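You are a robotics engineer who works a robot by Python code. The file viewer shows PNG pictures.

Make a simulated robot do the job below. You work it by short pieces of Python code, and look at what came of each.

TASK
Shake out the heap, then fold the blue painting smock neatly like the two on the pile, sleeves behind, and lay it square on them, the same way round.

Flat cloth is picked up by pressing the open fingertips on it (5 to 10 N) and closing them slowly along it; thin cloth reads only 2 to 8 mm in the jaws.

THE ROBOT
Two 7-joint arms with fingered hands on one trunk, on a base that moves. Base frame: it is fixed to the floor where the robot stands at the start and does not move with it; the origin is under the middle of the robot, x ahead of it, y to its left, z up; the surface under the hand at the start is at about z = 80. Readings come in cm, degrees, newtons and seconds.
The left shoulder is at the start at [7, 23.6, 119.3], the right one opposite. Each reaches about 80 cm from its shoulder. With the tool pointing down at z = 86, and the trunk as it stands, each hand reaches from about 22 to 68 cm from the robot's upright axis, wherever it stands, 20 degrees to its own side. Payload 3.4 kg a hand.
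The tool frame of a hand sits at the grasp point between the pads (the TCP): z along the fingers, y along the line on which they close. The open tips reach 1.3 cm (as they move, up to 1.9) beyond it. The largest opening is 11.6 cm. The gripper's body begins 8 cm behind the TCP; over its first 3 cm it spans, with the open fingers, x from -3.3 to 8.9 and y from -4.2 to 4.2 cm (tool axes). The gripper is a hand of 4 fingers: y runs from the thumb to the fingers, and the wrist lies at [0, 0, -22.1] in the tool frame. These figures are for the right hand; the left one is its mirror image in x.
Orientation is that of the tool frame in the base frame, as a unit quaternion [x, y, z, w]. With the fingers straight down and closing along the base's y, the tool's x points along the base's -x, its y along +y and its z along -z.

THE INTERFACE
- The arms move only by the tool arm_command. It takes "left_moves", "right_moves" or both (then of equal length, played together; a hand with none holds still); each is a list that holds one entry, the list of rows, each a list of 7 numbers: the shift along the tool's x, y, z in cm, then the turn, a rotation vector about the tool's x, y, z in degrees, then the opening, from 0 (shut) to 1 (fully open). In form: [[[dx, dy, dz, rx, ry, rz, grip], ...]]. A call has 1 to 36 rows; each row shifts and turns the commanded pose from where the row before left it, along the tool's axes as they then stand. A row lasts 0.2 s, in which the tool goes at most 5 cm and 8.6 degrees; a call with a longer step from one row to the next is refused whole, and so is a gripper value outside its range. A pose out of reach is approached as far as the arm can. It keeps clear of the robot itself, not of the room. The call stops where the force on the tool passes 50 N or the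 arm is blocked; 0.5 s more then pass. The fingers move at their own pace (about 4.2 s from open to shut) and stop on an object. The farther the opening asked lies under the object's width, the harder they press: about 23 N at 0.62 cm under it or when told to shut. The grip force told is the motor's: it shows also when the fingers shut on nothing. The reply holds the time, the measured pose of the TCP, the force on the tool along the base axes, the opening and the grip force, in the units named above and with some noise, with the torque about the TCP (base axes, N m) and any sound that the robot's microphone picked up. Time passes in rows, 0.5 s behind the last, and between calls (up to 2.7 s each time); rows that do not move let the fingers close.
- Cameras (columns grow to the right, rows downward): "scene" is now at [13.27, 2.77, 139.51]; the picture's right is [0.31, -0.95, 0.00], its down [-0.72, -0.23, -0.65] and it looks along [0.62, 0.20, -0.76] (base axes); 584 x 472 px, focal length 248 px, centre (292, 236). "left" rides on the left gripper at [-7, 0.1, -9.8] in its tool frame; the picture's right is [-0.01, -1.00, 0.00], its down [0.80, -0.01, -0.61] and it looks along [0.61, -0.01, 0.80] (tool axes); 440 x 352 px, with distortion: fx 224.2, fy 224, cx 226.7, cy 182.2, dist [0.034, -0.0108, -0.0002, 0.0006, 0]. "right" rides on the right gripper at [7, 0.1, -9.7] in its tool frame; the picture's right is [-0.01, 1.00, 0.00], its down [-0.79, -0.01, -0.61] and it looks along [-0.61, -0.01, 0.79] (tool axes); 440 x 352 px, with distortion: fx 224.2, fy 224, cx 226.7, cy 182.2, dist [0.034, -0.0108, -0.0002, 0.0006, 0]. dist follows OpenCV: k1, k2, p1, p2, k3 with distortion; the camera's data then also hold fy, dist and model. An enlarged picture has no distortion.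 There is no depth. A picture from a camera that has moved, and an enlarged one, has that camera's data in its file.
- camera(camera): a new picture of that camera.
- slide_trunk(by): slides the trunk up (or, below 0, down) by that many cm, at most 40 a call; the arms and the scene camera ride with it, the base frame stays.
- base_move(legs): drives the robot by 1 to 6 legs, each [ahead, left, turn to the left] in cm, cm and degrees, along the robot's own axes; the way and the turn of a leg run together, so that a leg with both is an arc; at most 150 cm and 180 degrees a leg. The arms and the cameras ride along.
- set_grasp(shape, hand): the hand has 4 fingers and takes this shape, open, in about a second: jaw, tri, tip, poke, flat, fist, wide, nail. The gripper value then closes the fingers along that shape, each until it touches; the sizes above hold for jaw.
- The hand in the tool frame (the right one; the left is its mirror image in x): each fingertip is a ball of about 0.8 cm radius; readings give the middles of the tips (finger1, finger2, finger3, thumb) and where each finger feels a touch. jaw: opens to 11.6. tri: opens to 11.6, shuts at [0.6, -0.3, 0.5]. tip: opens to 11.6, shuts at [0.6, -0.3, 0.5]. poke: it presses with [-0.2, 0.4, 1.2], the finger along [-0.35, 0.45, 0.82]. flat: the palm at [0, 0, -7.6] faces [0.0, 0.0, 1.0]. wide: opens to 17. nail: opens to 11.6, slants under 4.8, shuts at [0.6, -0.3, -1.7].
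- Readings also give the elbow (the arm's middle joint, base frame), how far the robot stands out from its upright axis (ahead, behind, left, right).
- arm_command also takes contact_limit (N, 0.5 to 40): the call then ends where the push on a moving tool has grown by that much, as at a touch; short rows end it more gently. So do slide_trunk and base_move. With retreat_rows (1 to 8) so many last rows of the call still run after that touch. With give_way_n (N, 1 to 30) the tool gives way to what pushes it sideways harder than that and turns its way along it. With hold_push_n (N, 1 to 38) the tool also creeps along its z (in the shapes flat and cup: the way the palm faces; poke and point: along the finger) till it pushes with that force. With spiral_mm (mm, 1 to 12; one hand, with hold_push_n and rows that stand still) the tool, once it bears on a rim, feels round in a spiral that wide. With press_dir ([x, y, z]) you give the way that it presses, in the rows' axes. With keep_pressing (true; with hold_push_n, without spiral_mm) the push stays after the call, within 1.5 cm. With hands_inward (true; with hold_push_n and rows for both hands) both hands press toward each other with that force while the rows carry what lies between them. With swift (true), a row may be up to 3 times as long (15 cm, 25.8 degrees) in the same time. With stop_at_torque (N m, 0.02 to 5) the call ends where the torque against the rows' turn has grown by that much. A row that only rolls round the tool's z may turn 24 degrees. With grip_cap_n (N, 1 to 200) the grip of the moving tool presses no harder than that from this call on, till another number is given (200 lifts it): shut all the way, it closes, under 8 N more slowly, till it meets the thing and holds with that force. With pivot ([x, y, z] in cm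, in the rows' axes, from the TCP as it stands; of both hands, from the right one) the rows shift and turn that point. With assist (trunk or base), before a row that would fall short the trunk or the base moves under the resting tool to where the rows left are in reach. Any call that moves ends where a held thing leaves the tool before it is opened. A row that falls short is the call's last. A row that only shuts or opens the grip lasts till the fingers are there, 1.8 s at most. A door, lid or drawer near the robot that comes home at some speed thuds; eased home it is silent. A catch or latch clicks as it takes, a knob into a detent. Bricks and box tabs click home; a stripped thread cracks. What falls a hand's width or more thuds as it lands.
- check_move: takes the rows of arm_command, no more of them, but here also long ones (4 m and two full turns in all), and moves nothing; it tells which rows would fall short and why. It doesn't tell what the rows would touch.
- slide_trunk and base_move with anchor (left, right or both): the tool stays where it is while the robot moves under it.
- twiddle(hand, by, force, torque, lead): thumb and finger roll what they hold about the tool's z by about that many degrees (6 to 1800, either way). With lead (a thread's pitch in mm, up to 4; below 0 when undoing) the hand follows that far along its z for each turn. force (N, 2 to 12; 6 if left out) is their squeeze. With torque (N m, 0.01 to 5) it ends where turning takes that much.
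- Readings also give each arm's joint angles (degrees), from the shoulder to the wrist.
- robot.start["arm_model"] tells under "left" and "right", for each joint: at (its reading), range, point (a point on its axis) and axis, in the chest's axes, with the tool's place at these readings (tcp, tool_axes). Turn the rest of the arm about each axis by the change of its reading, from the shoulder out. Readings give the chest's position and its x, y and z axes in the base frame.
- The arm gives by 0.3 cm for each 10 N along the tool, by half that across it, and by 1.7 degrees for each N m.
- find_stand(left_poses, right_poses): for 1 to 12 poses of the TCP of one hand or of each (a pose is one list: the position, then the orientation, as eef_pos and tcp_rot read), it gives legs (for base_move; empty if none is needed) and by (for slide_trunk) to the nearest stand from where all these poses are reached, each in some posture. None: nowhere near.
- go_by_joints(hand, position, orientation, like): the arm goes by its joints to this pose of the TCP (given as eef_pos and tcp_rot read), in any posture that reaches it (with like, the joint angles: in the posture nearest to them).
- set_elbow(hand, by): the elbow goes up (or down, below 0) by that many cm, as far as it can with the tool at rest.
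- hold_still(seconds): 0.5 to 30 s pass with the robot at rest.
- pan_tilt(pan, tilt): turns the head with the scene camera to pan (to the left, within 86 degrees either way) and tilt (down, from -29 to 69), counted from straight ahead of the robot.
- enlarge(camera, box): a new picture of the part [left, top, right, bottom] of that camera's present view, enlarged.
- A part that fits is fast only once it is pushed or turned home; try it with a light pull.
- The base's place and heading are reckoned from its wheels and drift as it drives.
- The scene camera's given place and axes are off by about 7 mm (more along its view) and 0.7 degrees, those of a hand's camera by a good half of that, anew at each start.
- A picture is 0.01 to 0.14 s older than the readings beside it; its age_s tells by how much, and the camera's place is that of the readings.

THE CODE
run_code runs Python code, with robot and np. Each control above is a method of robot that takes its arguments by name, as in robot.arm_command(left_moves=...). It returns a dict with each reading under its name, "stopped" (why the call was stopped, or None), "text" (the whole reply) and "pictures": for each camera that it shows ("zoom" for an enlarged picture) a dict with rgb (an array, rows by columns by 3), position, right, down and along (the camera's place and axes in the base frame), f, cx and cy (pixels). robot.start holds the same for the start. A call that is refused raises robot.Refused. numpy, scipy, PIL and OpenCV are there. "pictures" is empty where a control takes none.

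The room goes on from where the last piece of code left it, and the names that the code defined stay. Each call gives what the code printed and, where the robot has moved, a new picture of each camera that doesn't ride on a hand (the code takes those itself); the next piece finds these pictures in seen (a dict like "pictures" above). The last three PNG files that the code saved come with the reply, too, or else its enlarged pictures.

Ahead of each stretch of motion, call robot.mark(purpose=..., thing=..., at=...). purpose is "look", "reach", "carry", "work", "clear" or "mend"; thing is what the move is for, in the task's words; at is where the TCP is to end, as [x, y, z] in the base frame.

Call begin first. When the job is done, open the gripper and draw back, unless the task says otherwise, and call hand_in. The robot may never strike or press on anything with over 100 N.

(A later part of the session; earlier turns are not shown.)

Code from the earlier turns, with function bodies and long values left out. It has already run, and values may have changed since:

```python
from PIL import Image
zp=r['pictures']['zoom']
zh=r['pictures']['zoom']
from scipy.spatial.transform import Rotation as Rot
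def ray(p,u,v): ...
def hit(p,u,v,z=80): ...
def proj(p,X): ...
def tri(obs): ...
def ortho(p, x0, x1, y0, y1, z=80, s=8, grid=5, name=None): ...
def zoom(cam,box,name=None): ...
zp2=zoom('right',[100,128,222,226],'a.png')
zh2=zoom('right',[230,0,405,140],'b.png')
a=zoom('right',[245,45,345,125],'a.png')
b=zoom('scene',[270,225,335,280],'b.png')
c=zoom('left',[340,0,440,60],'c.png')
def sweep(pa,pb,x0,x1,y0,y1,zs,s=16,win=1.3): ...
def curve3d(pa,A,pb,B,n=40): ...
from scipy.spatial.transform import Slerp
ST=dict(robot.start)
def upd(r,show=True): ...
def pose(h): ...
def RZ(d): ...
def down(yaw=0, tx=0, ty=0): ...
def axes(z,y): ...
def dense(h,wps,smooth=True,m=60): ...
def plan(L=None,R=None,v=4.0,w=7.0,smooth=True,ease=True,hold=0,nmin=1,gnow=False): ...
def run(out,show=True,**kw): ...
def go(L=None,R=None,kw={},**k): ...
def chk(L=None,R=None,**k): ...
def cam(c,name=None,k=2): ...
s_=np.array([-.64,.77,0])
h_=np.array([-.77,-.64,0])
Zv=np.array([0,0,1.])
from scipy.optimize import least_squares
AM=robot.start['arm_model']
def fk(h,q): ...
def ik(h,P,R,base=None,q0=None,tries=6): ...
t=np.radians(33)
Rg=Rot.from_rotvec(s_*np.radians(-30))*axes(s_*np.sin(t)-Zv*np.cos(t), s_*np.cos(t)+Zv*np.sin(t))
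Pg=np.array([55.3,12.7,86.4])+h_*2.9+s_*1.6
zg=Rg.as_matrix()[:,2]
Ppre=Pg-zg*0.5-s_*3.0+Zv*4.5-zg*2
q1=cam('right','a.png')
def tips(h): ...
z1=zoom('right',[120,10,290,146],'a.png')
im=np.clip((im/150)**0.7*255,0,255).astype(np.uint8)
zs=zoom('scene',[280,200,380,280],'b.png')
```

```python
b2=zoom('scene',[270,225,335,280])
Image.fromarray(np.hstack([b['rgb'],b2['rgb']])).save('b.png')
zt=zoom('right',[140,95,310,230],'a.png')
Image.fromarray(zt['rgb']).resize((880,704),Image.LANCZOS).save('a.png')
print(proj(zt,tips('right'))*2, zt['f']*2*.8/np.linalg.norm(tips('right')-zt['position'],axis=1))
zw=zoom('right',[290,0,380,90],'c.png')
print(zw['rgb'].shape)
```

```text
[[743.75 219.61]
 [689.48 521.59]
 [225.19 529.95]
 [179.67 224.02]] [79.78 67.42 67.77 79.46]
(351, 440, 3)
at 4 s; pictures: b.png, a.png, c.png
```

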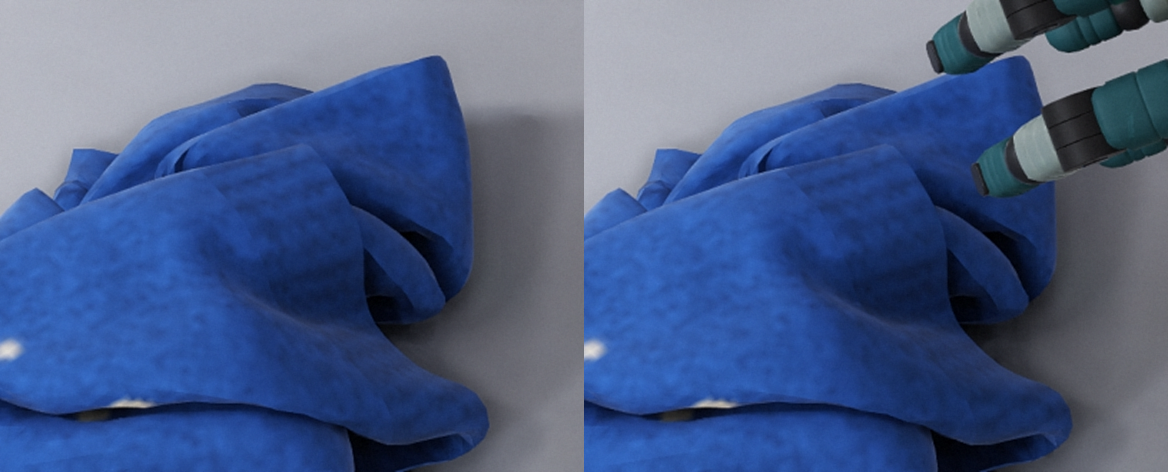

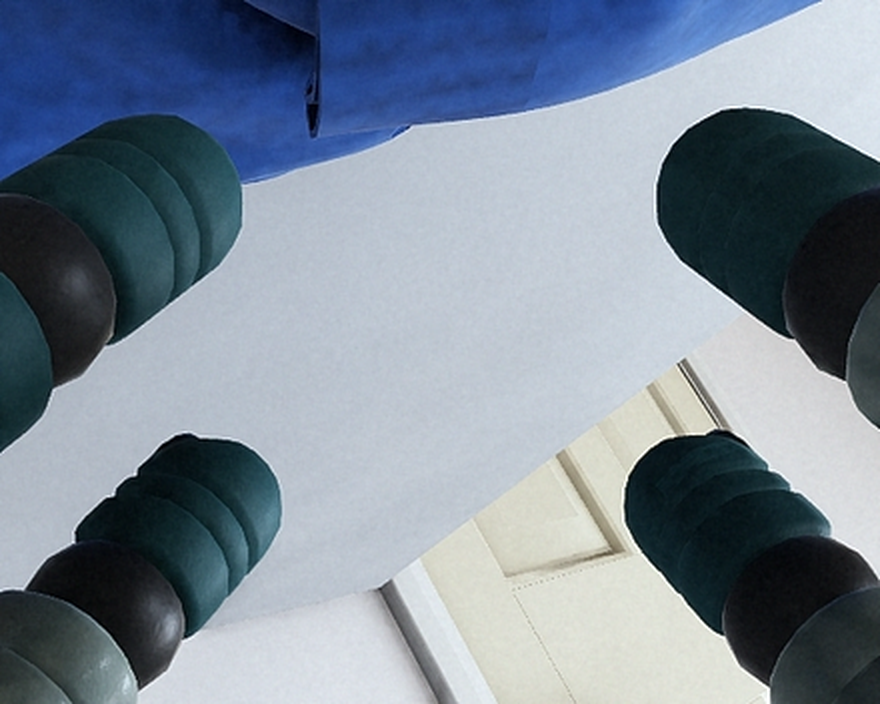

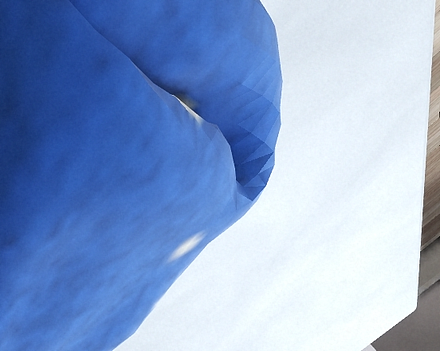

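```python
t1=zoom('scene',[65,245,165,325]);t2=zoom('scene',[155,125,255,205]);t3=zoom('scene',[484,320,584,400]);t4=zoom('left',[90,70,170,134])
Image.fromarray(np.hstack([t1['rgb'],t2['rgb']])).save('a.png');Image.fromarray(t3['rgb']).save('b.png');Image.fromarray(t4['rgb']).save('c.png')
print(t1['rgb'].shape)
```

```text
(472, 584, 3)
at 4 s; pictures: a.png, b.png, c.png
```

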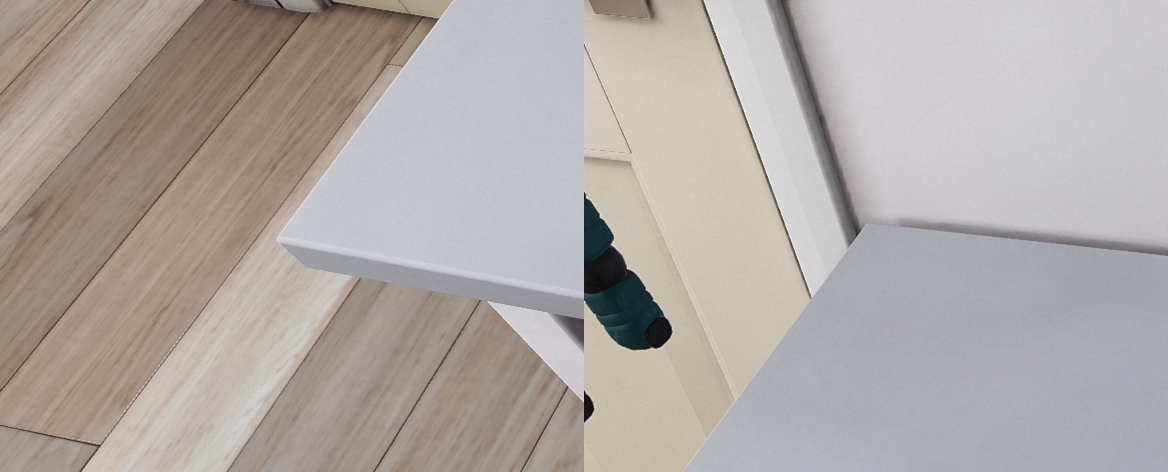

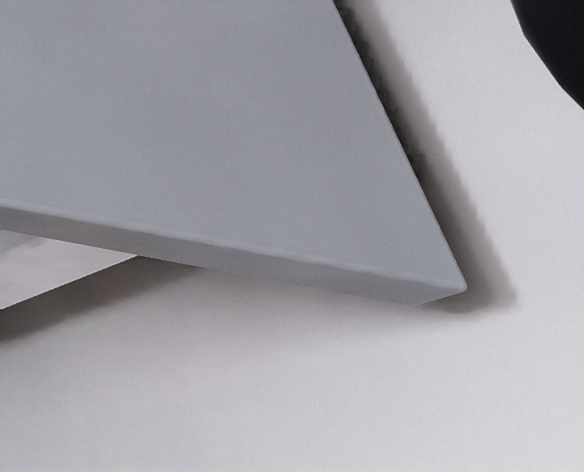

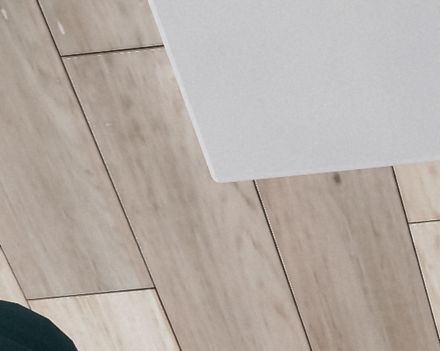

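```python
CAL={'scene':np.zeros(6),'left':np.zeros(6),'right':np.zeros(6)}
def fix(p,c,d=None):
    d=CAL[c] if d is None else d
    M=np.stack([p['right'],p['down'],p['along']],1);q=dict(p)
    q['position']=np.array(p['position'])+M@d[:3];M2=M@Rot.from_rotvec(np.radians(d[3:])).as_matrix()
    q['right'],q['down'],q['along']=M2.T;return q
PTS=[] # list of (obs list, known or None, ztable flag)
for A_,B_ in [((321,209),(197,209)),((222,164),(289,233)),((230,213),(271,181)),((152,219),(335,157)),((465,382),(34,63)),((423,405),(70,42))]:
    PTS.append(([('scene',zp,*A_),('right',zp2,*B_)],None,0))
PTS.append(([('scene',zh,147,251),('right',zh2,351,80),('left',c,190,22)],None,0))
PTS.append(([('scene',zh,183,266),('right',zh2,320,68),('left',c,264,48),('right',zw,187,245)],None,0))
PTS.append(([('scene',b,306,144),('right',a,233.5,255),('right',z1,209,285)],None,0))
PTS.append(([('scene',t1,277,239),('left',t4,216,182),('right',zw,416,310)],None,1))
PTS.append(([('scene',t2,283,222),('right',zt,191,294)],None,1))
P_,R_=pose('right');TP=R_.apply([[1.9,2.69,.47],[-1.9,2.69,.47],[-1.9,-2.69,.47],[1.9,-2.69,.47]])+P_
for X,uv in zip(TP,[(737,193),(692,505),(214,508),(162,198)]): PTS.append(([('right',zt,uv[0]/2,uv[1]/2)],X,0))
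PTS.append(([('scene',zs,215,263)],TP[0],0));PTS.append(([('scene',zs,185,181)],TP[1],0))
def BA(zt_sig=1.0,ztab=80):
    free=[i for i,p in enumerate(PTS) if p[1] is None]
    X0=[tri([o[1:] for o in PTS[i][0]])[0] if len(PTS[i][0])>1 else hit(*PTS[i][0][0][1:]) for i in free]
    names=['scene','left','right']
    def f(x):
        d={n:x[6*k:6*k+6] for k,n in enumerate(names)};zt0=x[18];res=[d['scene']/[.4,.4,.7,.45,.45,.45],d['left']/[.25,.25,.4,.3,.3,.3],d['right']/[.25,.25,.4,.3,.3,.3],[(zt0-ztab)/zt_sig]]
        for i,(obs,X,fl) in enumerate(PTS):
            sg=.08
            if X is None: k=free.index(i);X=x[19+3*k:22+3*k]
            for cn,p,u,v in obs:
                q=fix(p,cn,d[cn]);D=X-q['position'];dist=np.linalg.norm(D)
                res.append(np.cross(ray(q,u,v),D)/(0.06+dist*.0015))
            if fl: res.append([(X[2]-zt0)/.15])
        return np.concatenate(res)
    s=least_squares(f,np.r_[np.zeros(18),80,np.ravel(X0)])
    for k,n in enumerate(names): CAL[n]=s.x[6*k:6*k+6]
    print(CAL,'ztable',s.x[18],'cost',s.cost);print(s.x[19:].reshape(-1,3))
BA()
curve3d(fix(a,'right'),np.array([(467,510),(400,443),(365,400),(335,355),(298,290),(205,225)])/2,fix(b,'scene'),np.array([(612,288),(660,345),(705,412),(722,500),(735,610),(760,665),(850,745),(930,770)])/2)
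Z,S=sweep(fix(a,'right'),fix(b,'scene'),50,60,6,20,np.arange(80,88,.1),win=1.0)
print('    ',' '.join('%4d'%y for y in range(19,6,-1)))
for x in range(59,50,-1):
    print(x,' ',' '.join(('%4.1f'%Z[(60-x)*16,(20-y)*16] if S[(60-x)*16,(20-y)*16]>.4 else '   .') for y in range(19,6,-1)))
```

```text
{'scene': array([-0.06, -0.  , -0.32, -0.13, -0.04,  0.22]), 'left': array([ 0.04,  0.11,  0.15, -0.16,  0.11, -0.11]), 'right': array([ 0.1 ,  0.23,  0.33,  0.01, -0.11, -0.16])} ztable 79.57244287265416 cost 3.29932142568235
[[ 74.53 -15.52  85.61]
 [ 75.96  -9.74  86.27]
 [ 71.84 -10.31  86.3 ]
 [ 70.12  -6.21  86.23]
 [ 64.89 -23.32  84.26]
 [ 64.8  -22.17  81.81]
 [ 46.02  21.51  85.87]
 [ 45.42  19.32  86.31]
 [ 55.98  13.03  86.07]
 [ 30.61  60.16  79.54]
 [ 90.54  67.56  79.59]]
[233.5 255. ] [55.97 13.   86.19] 0.03 [306. 144.]
[200.  221.5] [54.73 11.55 86.11] 0.01 [337.62 183.84]
[182.5 200. ] [54.   10.82 85.84] 0.0 [353.59 211.66]
[167.5 177.5] [53.47 10.39 84.75] 0.0 [360.68 248.34]
[149. 145.] [52.68  9.87 83.04] 0.0 [367.17 302.24]
[102.5 112.5] [51.73  8.11 81.9 ] 0.01 [409.76 358.96]
       19   18   17   16   15   14   13   12   11   10    9    8    7
59   82.9 83.0    .    .    . 84.7 84.1 84.4 84.3 84.1    . 87.1 81.3
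58   87.7 87.9 87.9    . 84.9 85.0 84.5 84.5 84.3 84.0 83.8 87.9 81.6
57   86.3    . 84.8 85.0 82.4    .    . 85.0 84.5 84.1 83.8 83.3 81.8
56   82.8 81.5 85.3 85.4    . 83.2 86.3 86.2    . 84.2 83.9 83.5 82.5
55      . 84.7 85.9    . 86.3 86.5 86.5 86.3 86.4 84.0 82.7 82.4 80.3
54   84.7 85.6 86.7 86.5 86.6 86.7 86.6 86.4    . 84.6 83.1 82.0 81.8
53   87.9    . 86.6 86.7 86.8 86.7 86.6 86.3 85.9 84.6 82.9 87.9 81.9
52      .    . 86.7 87.0 86.9 86.8 86.4 86.1 84.9 83.0    .    . 82.2
51      . 86.7 86.9 87.1 86.9 86.5 86.3 85.1 84.4    .    .    . 82.3
at 4 s; pictures: none, as the robot has not moved
```

```python
_cam=cam;_zoom=zoom
def cam(c,name=None,k=2): return fix(_cam(c,name,k),c)
def zoom(c,box,name=None,gain=None,k=1):
    q=fix(_zoom(c,box),c)
    if name:
        im=q['rgb']
        if gain: im=np.clip((im/gain)**0.7*255,0,255).astype(np.uint8)
        Image.fromarray(im).resize((int(im.shape[1]*k),int(im.shape[0]*k)),Image.LANCZOS).save(name)
    return q
t=np.radians(36)
Rg=Rot.from_rotvec(s_*np.radians(-22))*axes(s_*np.sin(t)-Zv*np.cos(t), s_*np.cos(t)+Zv*np.sin(t))
zg=Rg.as_matrix()[:,2]
Pg=np.array([56,13,85.8])+h_*2.65+s_*1.9
T=Pg-0.5*zg
print(Rg.apply([[1.9,2.69,.47],[-1.9,2.69,.47],[-1.9,-2.69,.47],[1.9,-2.69,.47]])+T)
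go(R=[(T-s_*2.0+Zv*0.1,Rg),(T,Rg)],v=1.5,w=4,smooth=False)
q2=zoom('right',[110,30,340,214],'a.png',170,2)
zs=zoom('scene',[270,215,360,285],'b.png')
```

```text
[[49.55 12.92 86.58]
 [52.26 15.17 88.  ]
 [55.95 12.58 85.07]
 [53.24 10.33 83.64]]
t 6.2 stopped None
  left [ 38.7   41.75 113.76] z [-0. -0. -1.] F [0.0, 0.2, -0.4] w 11.59 gf 0.1 J [2.9, 112.8, 12.4, 104.6, -63.8, 98.0, -71.5]
  right [52.76 12.44 86.21] z [-0.14  0.64 -0.75] F [0.8, -0.8, -0.6] w 3.74 gf 0.0 J [74.4, 0.2, -96.9, 44.1, -54.6, 56.2, 70.3]
at 6 s; pictures: scene, a.png, b.png
```

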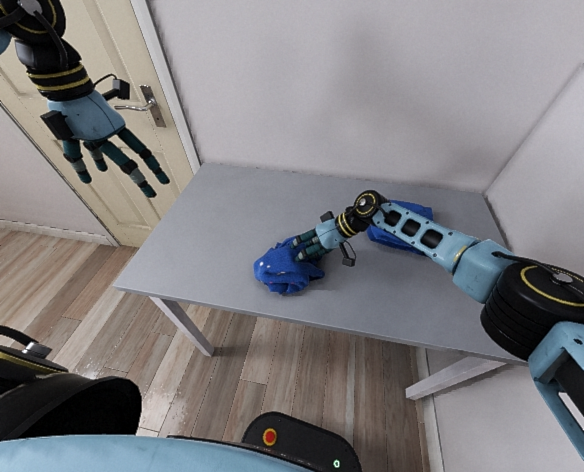

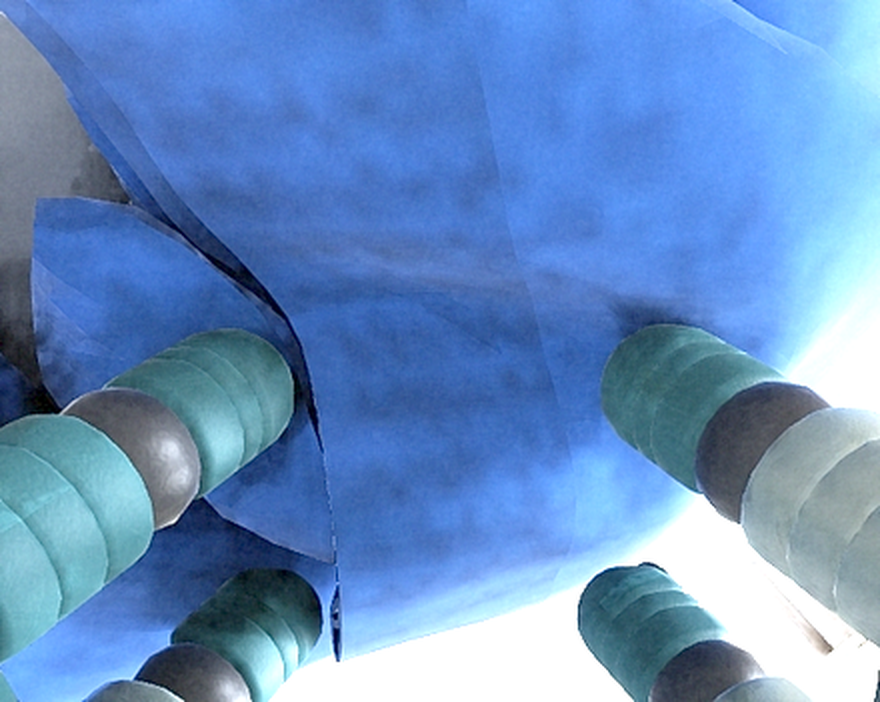

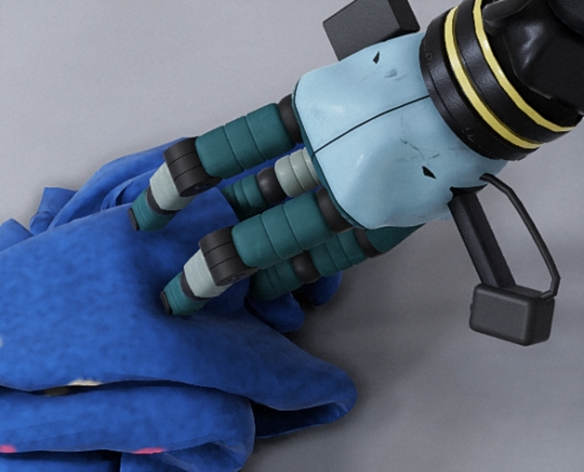

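```python
o=plan(R=[(T+s_*0.7,Rg,0.0)],nmin=8,ease=False,hold=3)
r=run(o);print(r['text'])
q2=zoom('right',[110,30,340,214],'a.png',170,2)
zs=zoom('scene',[270,215,360,285],'b.png')
```

```text
t 9.4 stopped None
  left [ 38.7   41.75 113.76] z [-0. -0. -1.] F [-0.1, 0.1, 0.1] w 11.59 gf 0.1 J [2.9, 112.8, 12.4, 104.6, -63.8, 98.0, -71.5]
  right [52.38 12.94 86.14] z [-0.14  0.65 -0.75] F [0.4, -1.5, -0.7] w 1.15 gf 22.9 J [74.2, 0.0, -96.8, 44.7, -54.6, 55.6, 70.6]
clock: 9.4
left_eef_pos: [38.7, 41.75, 113.76]
left_tcp_rot: [-0.001, 1.0, -0.002, -0.001]
left_force: [-0.1, 0.1, 0.1]
left_mean force: [0.1, -0.18, -0.01]
left_ft_torque: [-0.01, -0.02, 0.0]
left_gripper_width: 11.59
left_grip_force: 0.1
left_shape: jaw
left_fingertips: [[-1.92, 6.65, 0.53], [1.92, 6.64, 0.54], [1.88, -6.62, 0.5], [-1.93, -6.57, 0.46]]
left_joint angles: [2.9, 112.8, 12.4, 104.6, -63.8, 98.0, -71.5]
left_elbow: [9.2, 48.6, 130.6]
right_eef_pos: [52.38, 12.94, 86.14]
right_tcp_rot: [-0.373, 0.857, 0.35, 0.068]
right_force: [0.4, -1.5, -0.7]
right_mean force: [0.51, -0.82, -0.55]
right_ft_torque: [0.15, 0.16, -0.05]
right_gripper_width: 1.15
right_grip_force: 22.9
right_shape: jaw
right_fingertips: [[1.76, 0.68, 0.1], [-1.89, 0.78, 0.2], [-1.92, -0.92, 0.33], [1.93, -0.86, 0.19]]
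right_joint angles: [74.2, 0.0, -96.8, 44.7, -54.6, 55.6, 70.6]
right_elbow: [33.2, -20.8, 111.5]
right joints allow a turn about the tool's z of: [110.0, -240.0]
trunk travel left (down, up): [-69.9, 24.1]
robot x, y, heading: [0.22, 0.02, -0.1]
stands out: [61.0, 26.0, 56.0, 29.0]
chest position: [0.31, 0.19, 119.26]
chest axes: [[1.0, 0.0, -0.0026], [0.0, 1.0, -0.0016], [0.0026, 0.0016, 1.0]]
head pan, tilt: [17.8, 49.0]
at 10 s; pictures: scene, a.png, b.png
```

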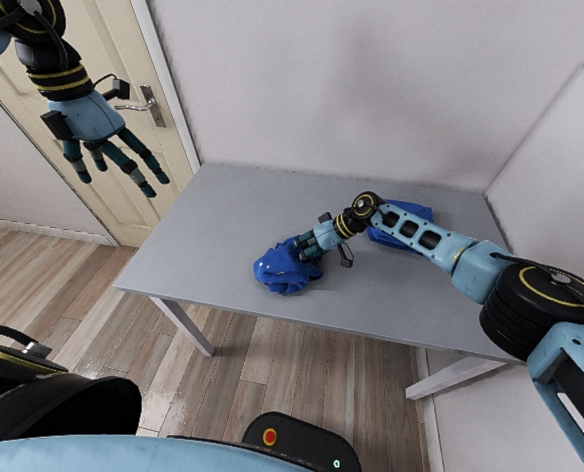

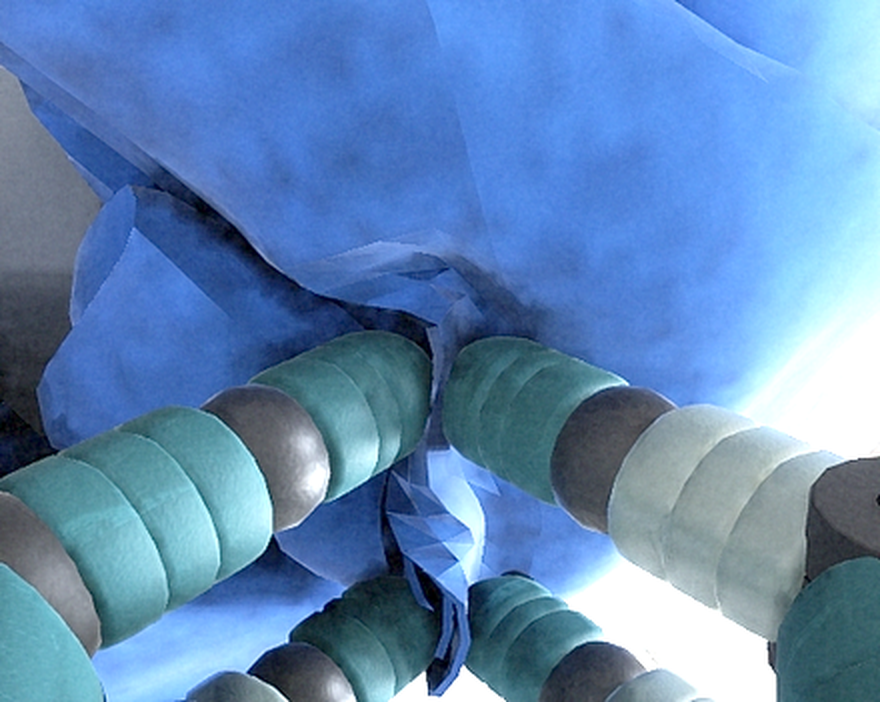

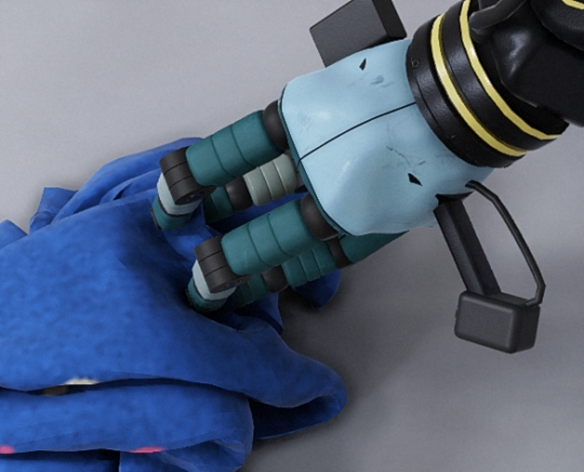

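```python
def axzx(z,x):
    z=np.array(z,float);z/=np.linalg.norm(z);x=np.array(x,float);x-=z*(x@z);x/=np.linalg.norm(x)
    return Rot.from_matrix(np.stack([x,np.cross(z,x),z],1))
Rh=axzx([.72,.35,-.6],[-.45,.9,-.1])
Rm=Slerp([0,1],Rot.concatenate([Rg,Rh]))(.2)
W=[([51,14,97],Rm),([47,9,121],Rh)]
print(ik('right',[47,9,121],Rh))
chk(R=W,v=2.5,w=6)
```

```text
(np.float64(0.0), array([116.,  17., -85., 110.,  67., -75.,  70.]), 34.0, array([ 31., -29., 131.]))
20 rows: every row is in reach
right fingertips at the last pose, as now bent (base frame): [[46.4, 11.0, 121.4], [48.4, 7.7, 121.7], [47.6, 7.2, 120.2], [45.7, 10.5, 120.0]]
at 10 s; pictures: scene
```

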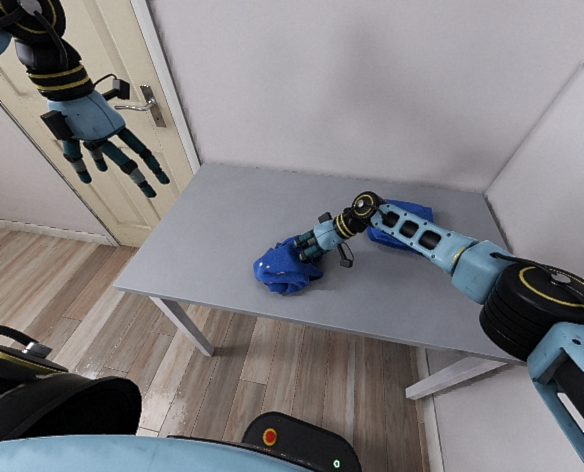

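```python
Rh=axzx([.6,.55,-.55],[-.65,.72,-.1])
Rm=Slerp([0,1],Rot.concatenate([Rg,Rh]))(.2)
W=[([51,14,97],Rm),([49,8,121],Rh)]
robot.mark(purpose='work',thing='lift the blue painting smock out of the heap',at=[49,8,141])
r=go(R=W,v=2.5,w=6)
if not r['stopped']:
    r=upd(robot.slide_trunk(by=20))
q=cam('scene','a.png',2)
q=cam('left','b.png',1.5);q=cam('right','c.png',1.5)
```

```text
t 14.4 stopped None
  left [ 38.72  41.74 113.76] z [-0. -0. -1.] F [0.0, 0.0, -0.2] w 11.59 gf 0.0 J [2.5, 113.0, 12.5, 104.4, -63.7, 97.9, -71.7]
  right [ 48.91   8.09 121.03] z [ 0.61  0.56 -0.56] F [-2.5, 0.3, -2.6] w 1.12 gf 23.0 J [169.5, 2.3, -141.5, 112.4, -8.2, 5.2, 173.8]
t 17.6 stopped None
  left [ 38.75  41.88 133.65] z [-0. -0. -1.] F [-0.3, -0.4, -0.5] w 11.59 gf 0.0 J [2.4, 112.7, 12.5, 104.4, -64.0, 97.9, -71.7]
  right [ 48.89   8.12 140.94] z [ 0.61  0.56 -0.56] F [-2.2, 0.7, -2.6] w 1.12 gf 22.9 J [169.7, 2.0, -141.8, 112.7, -4.2, 4.9, 170.0]
at 20 s; pictures: scene, a.png, b.png, c.png
```

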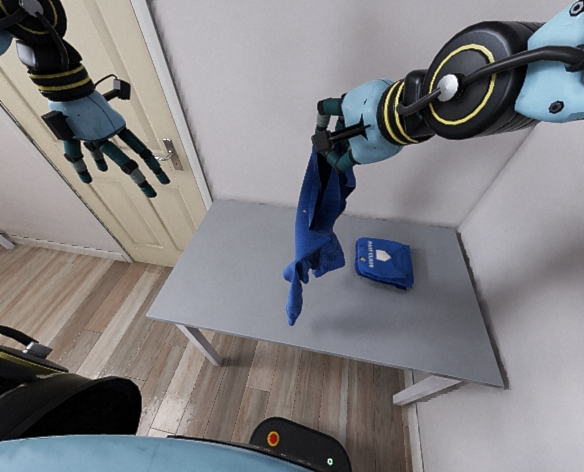

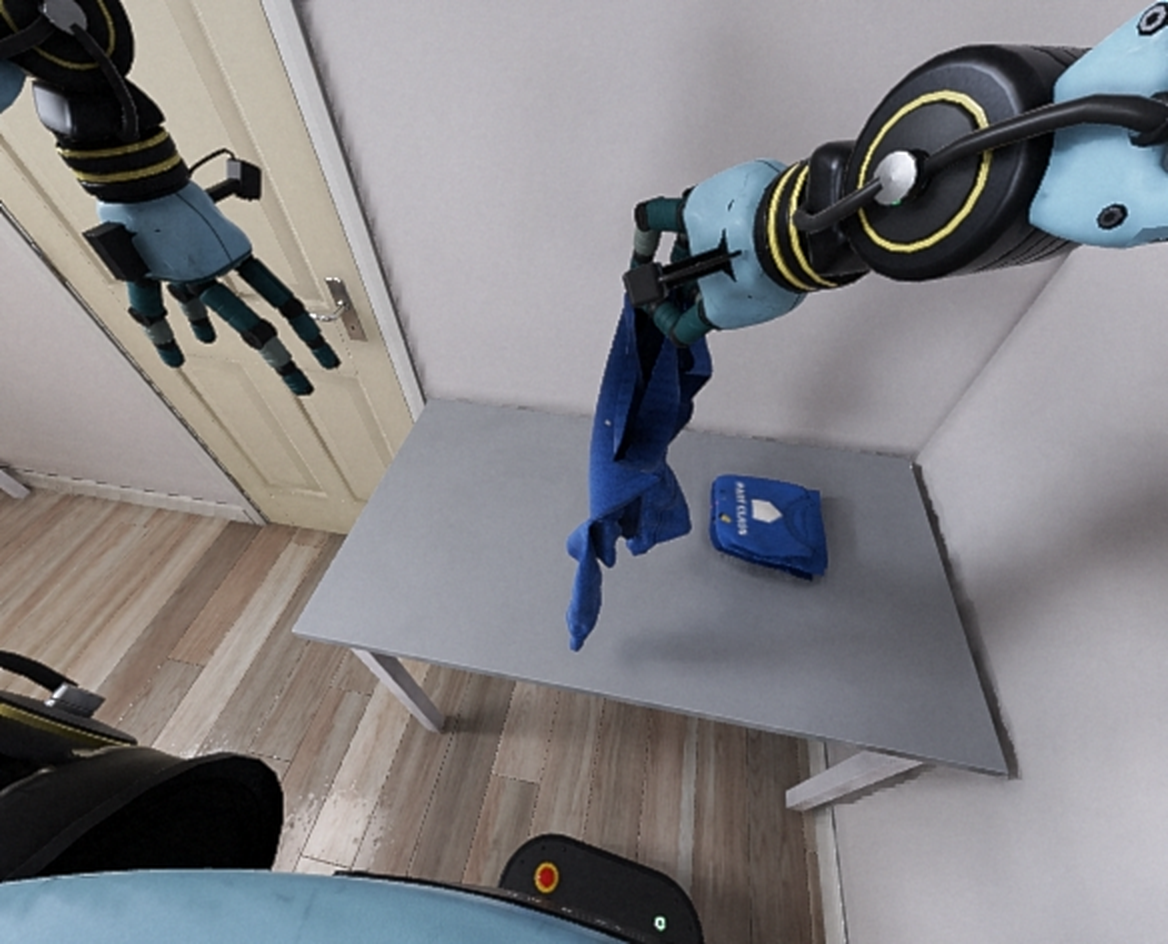

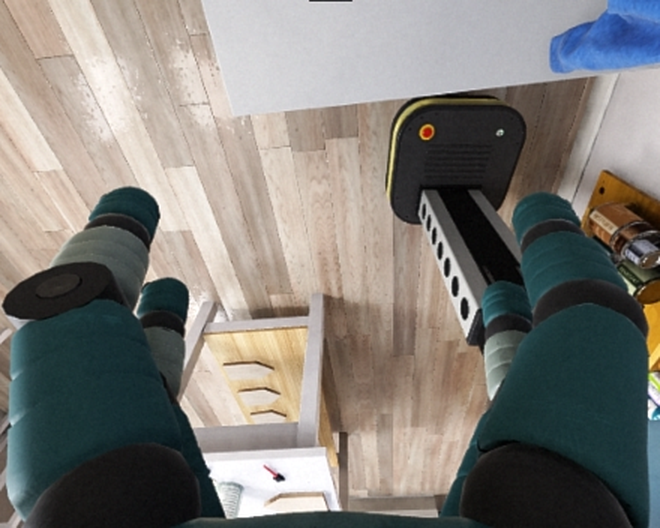

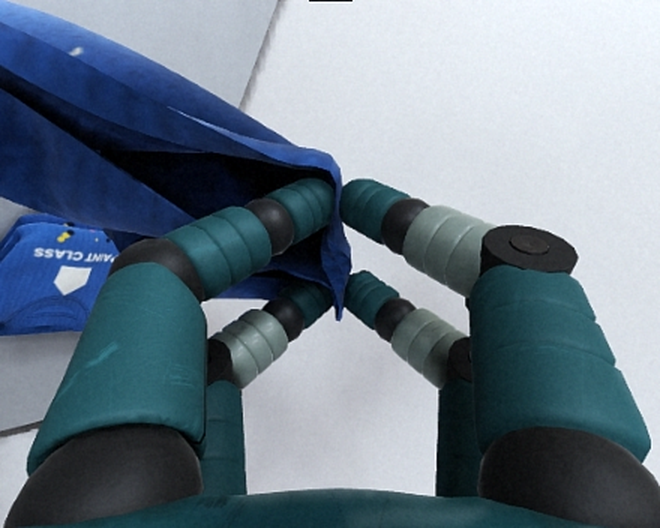

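```python
s1=zoom('scene',[265,135,385,245],'a.png',150,2)
s2=zoom('scene',[255,220,375,330],'b.png',170,1.5)
r1=zoom('right',[0,0,240,220],'c.png',130,2)
print(ST['right_elbow'],ST['right_fingertips'])
```

```text
[14.1, -22.8, 165.9] [[1.83, 0.72, 0.21], [-1.87, 0.78, 0.18], [-1.92, -0.92, 0.33], [1.93, -0.86, 0.19]]
at 25 s; pictures: a.png, b.png, c.png
```

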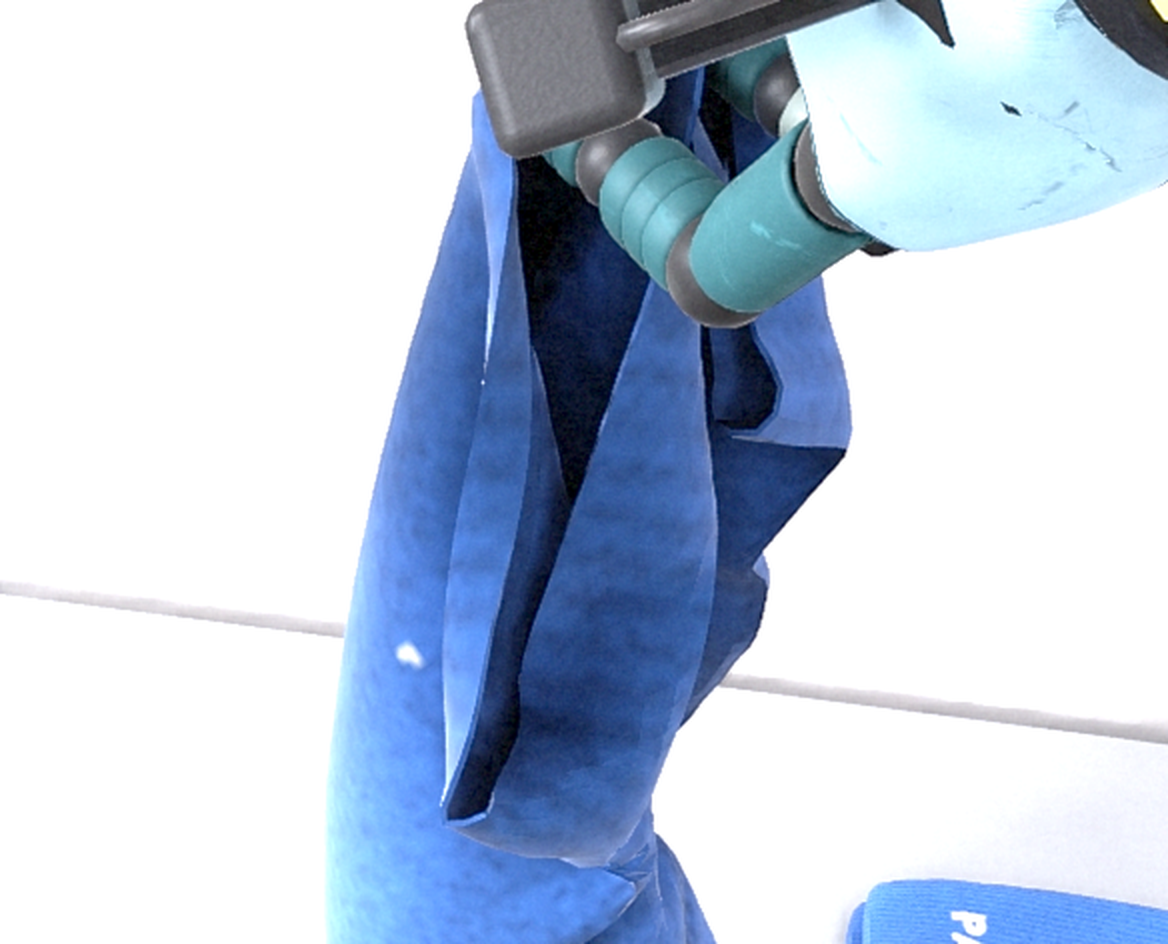

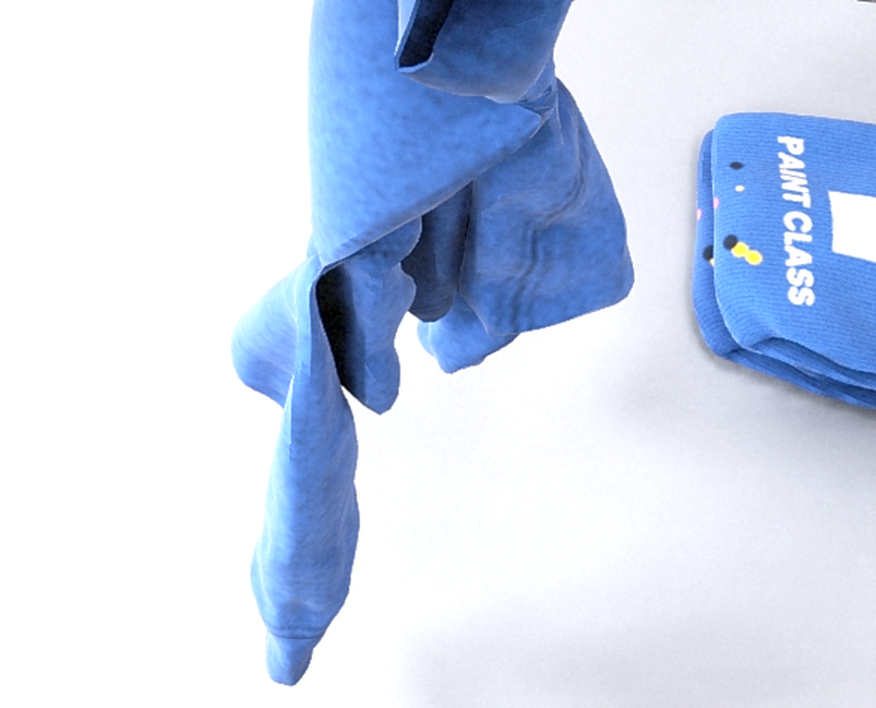

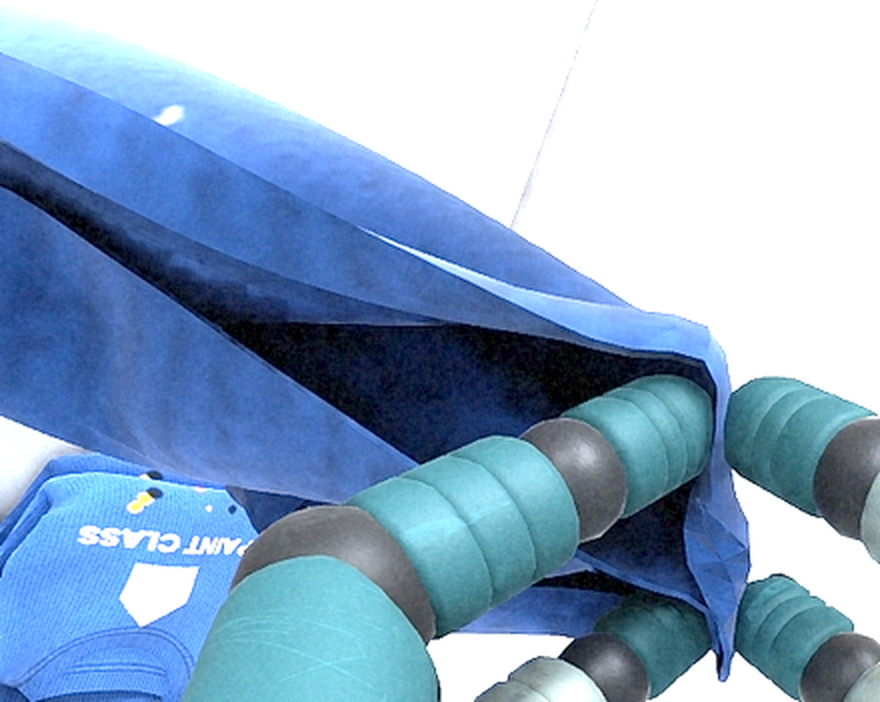

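```python
s3=zoom('scene',[310,135,375,215],'a.png',130,2)
r2=zoom('right',[110,130,250,225],'b.png',110,2)
s4=zoom('scene',[290,200,360,285],'c.png',130,2)
```

```text
at 26 s; pictures: a.png, b.png, c.png
```

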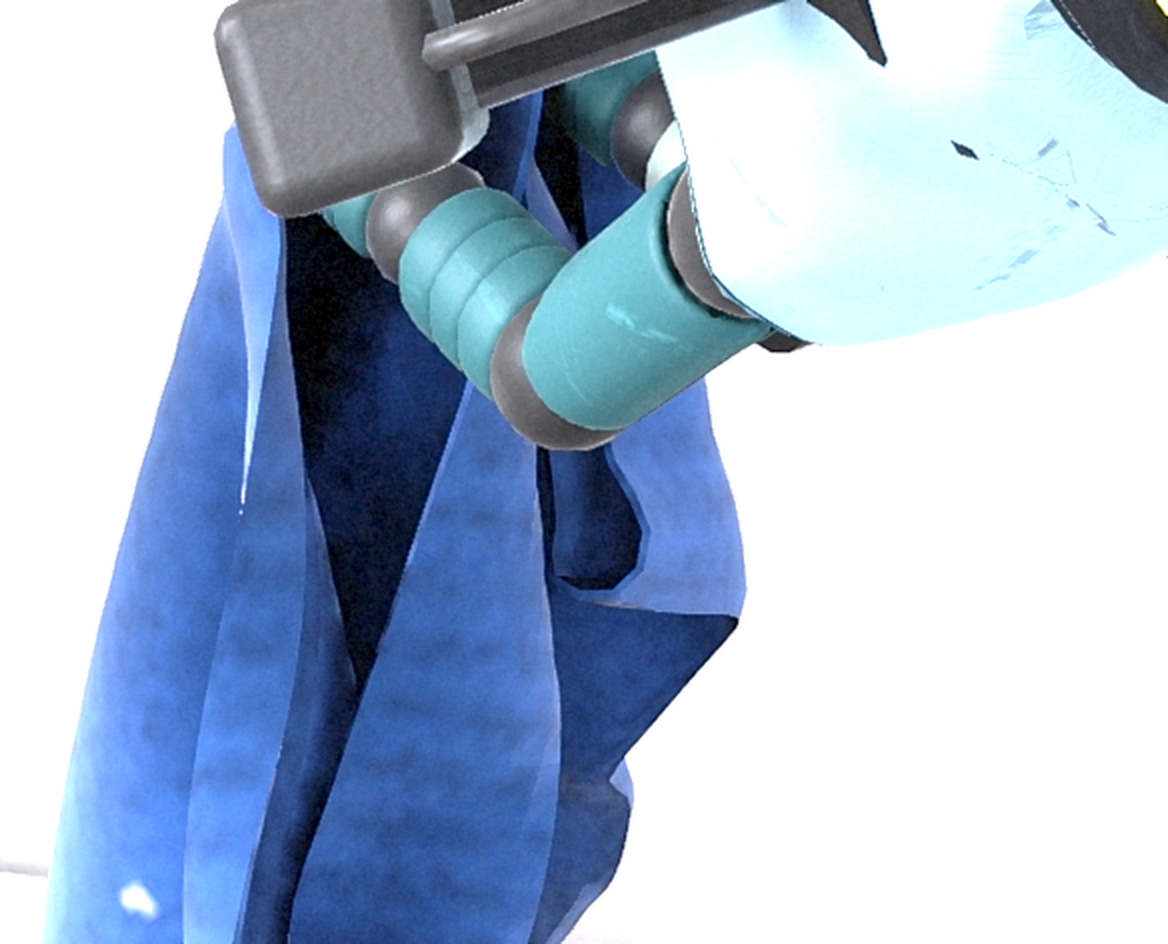

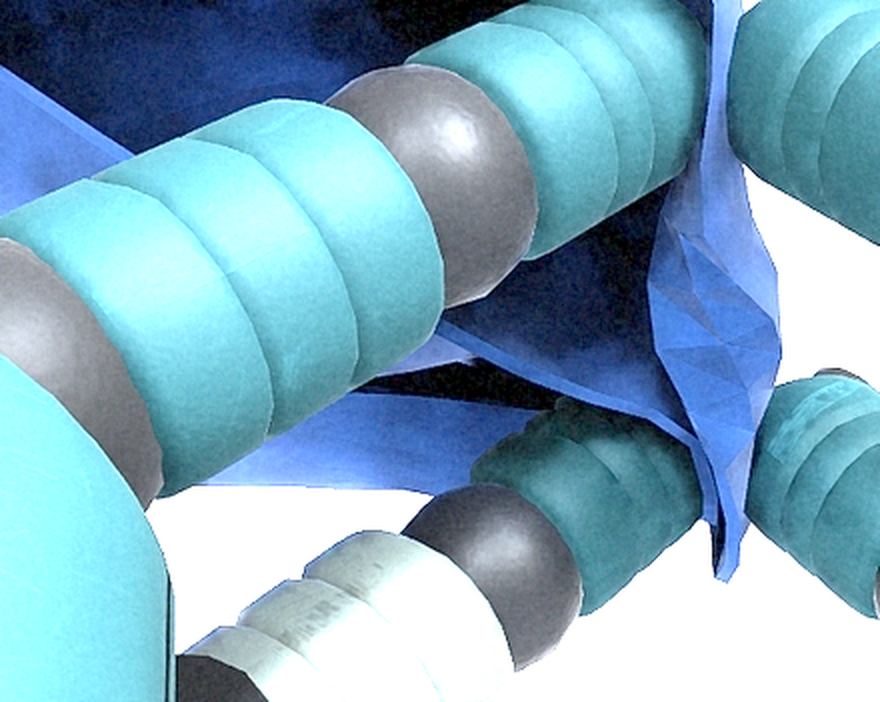

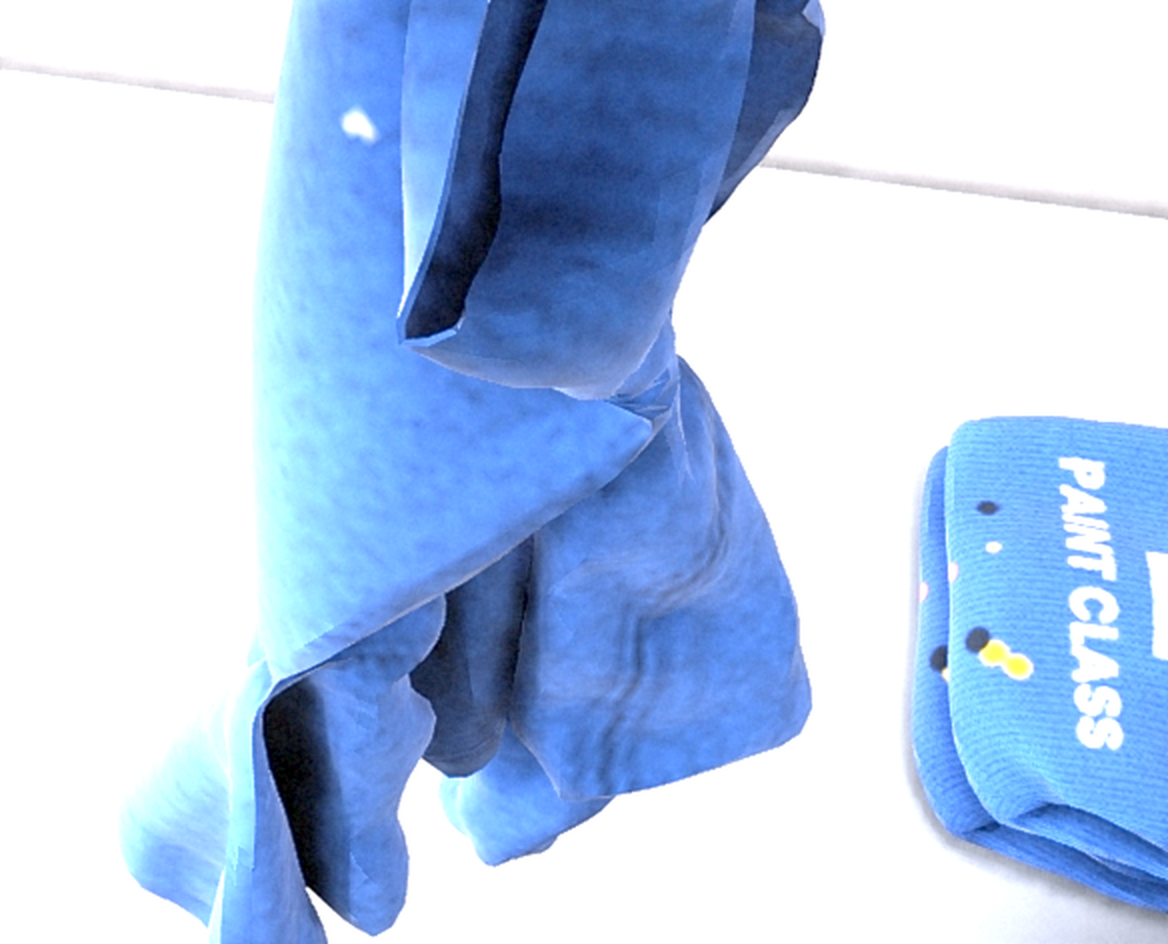

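```python
s5=zoom('scene',[270,240,350,305],'a.png',170,2)
s6=zoom('scene',[265,270,335,330],'b.png',170,1.5)
l1=zoom('left',[350,0,440,72],'c.png',200,1.5)
print(tri([(s1,408/2,655/2),(r1,170/2,116/2)]))
for uv in [(445,820)]:
    for z in (126,122,118,114): print(hit(s1,uv[0]/2,uv[1]/2,z))
for uv in [(235,350),(380,410),(630,280),(320,265),(285,683)]:
    print(uv,[hit(s2,uv[0]/1.5,uv[1]/1.5,z) for z in (105,95,85)])
```

```text
(array([ 45.6 ,  10.86, 127.97]), [0.07, 0.07])
[ 42.95   9.14 126.  ]
[ 46.49   9.89 122.  ]
[ 50.03  10.65 118.  ]
[ 53.57  11.4  114.  ]
(235, 350) [array([ 44.89,  15.35, 105.  ]), array([50.71, 17.64, 95.  ]), array([56.52, 19.94, 85.  ])]
(380, 410) [array([ 44.02,   9.09, 105.  ]), array([49.68, 10.24, 95.  ]), array([55.33, 11.39, 85.  ])]
(630, 280) [array([ 53.02,   0.86, 105.  ]), array([60.32,  0.5 , 95.  ]), array([67.61,  0.15, 85.  ])]
(320, 265) [array([ 49.87,  13.31, 105.  ]), array([56.59, 15.23, 95.  ]), array([63.32, 17.15, 85.  ])]
(285, 683) [array([ 32.73,   9.36, 105.  ]), array([36.33, 10.56, 95.  ]), array([39.93, 11.76, 85.  ])]
at 26 s; pictures: a.png, b.png, c.png
```

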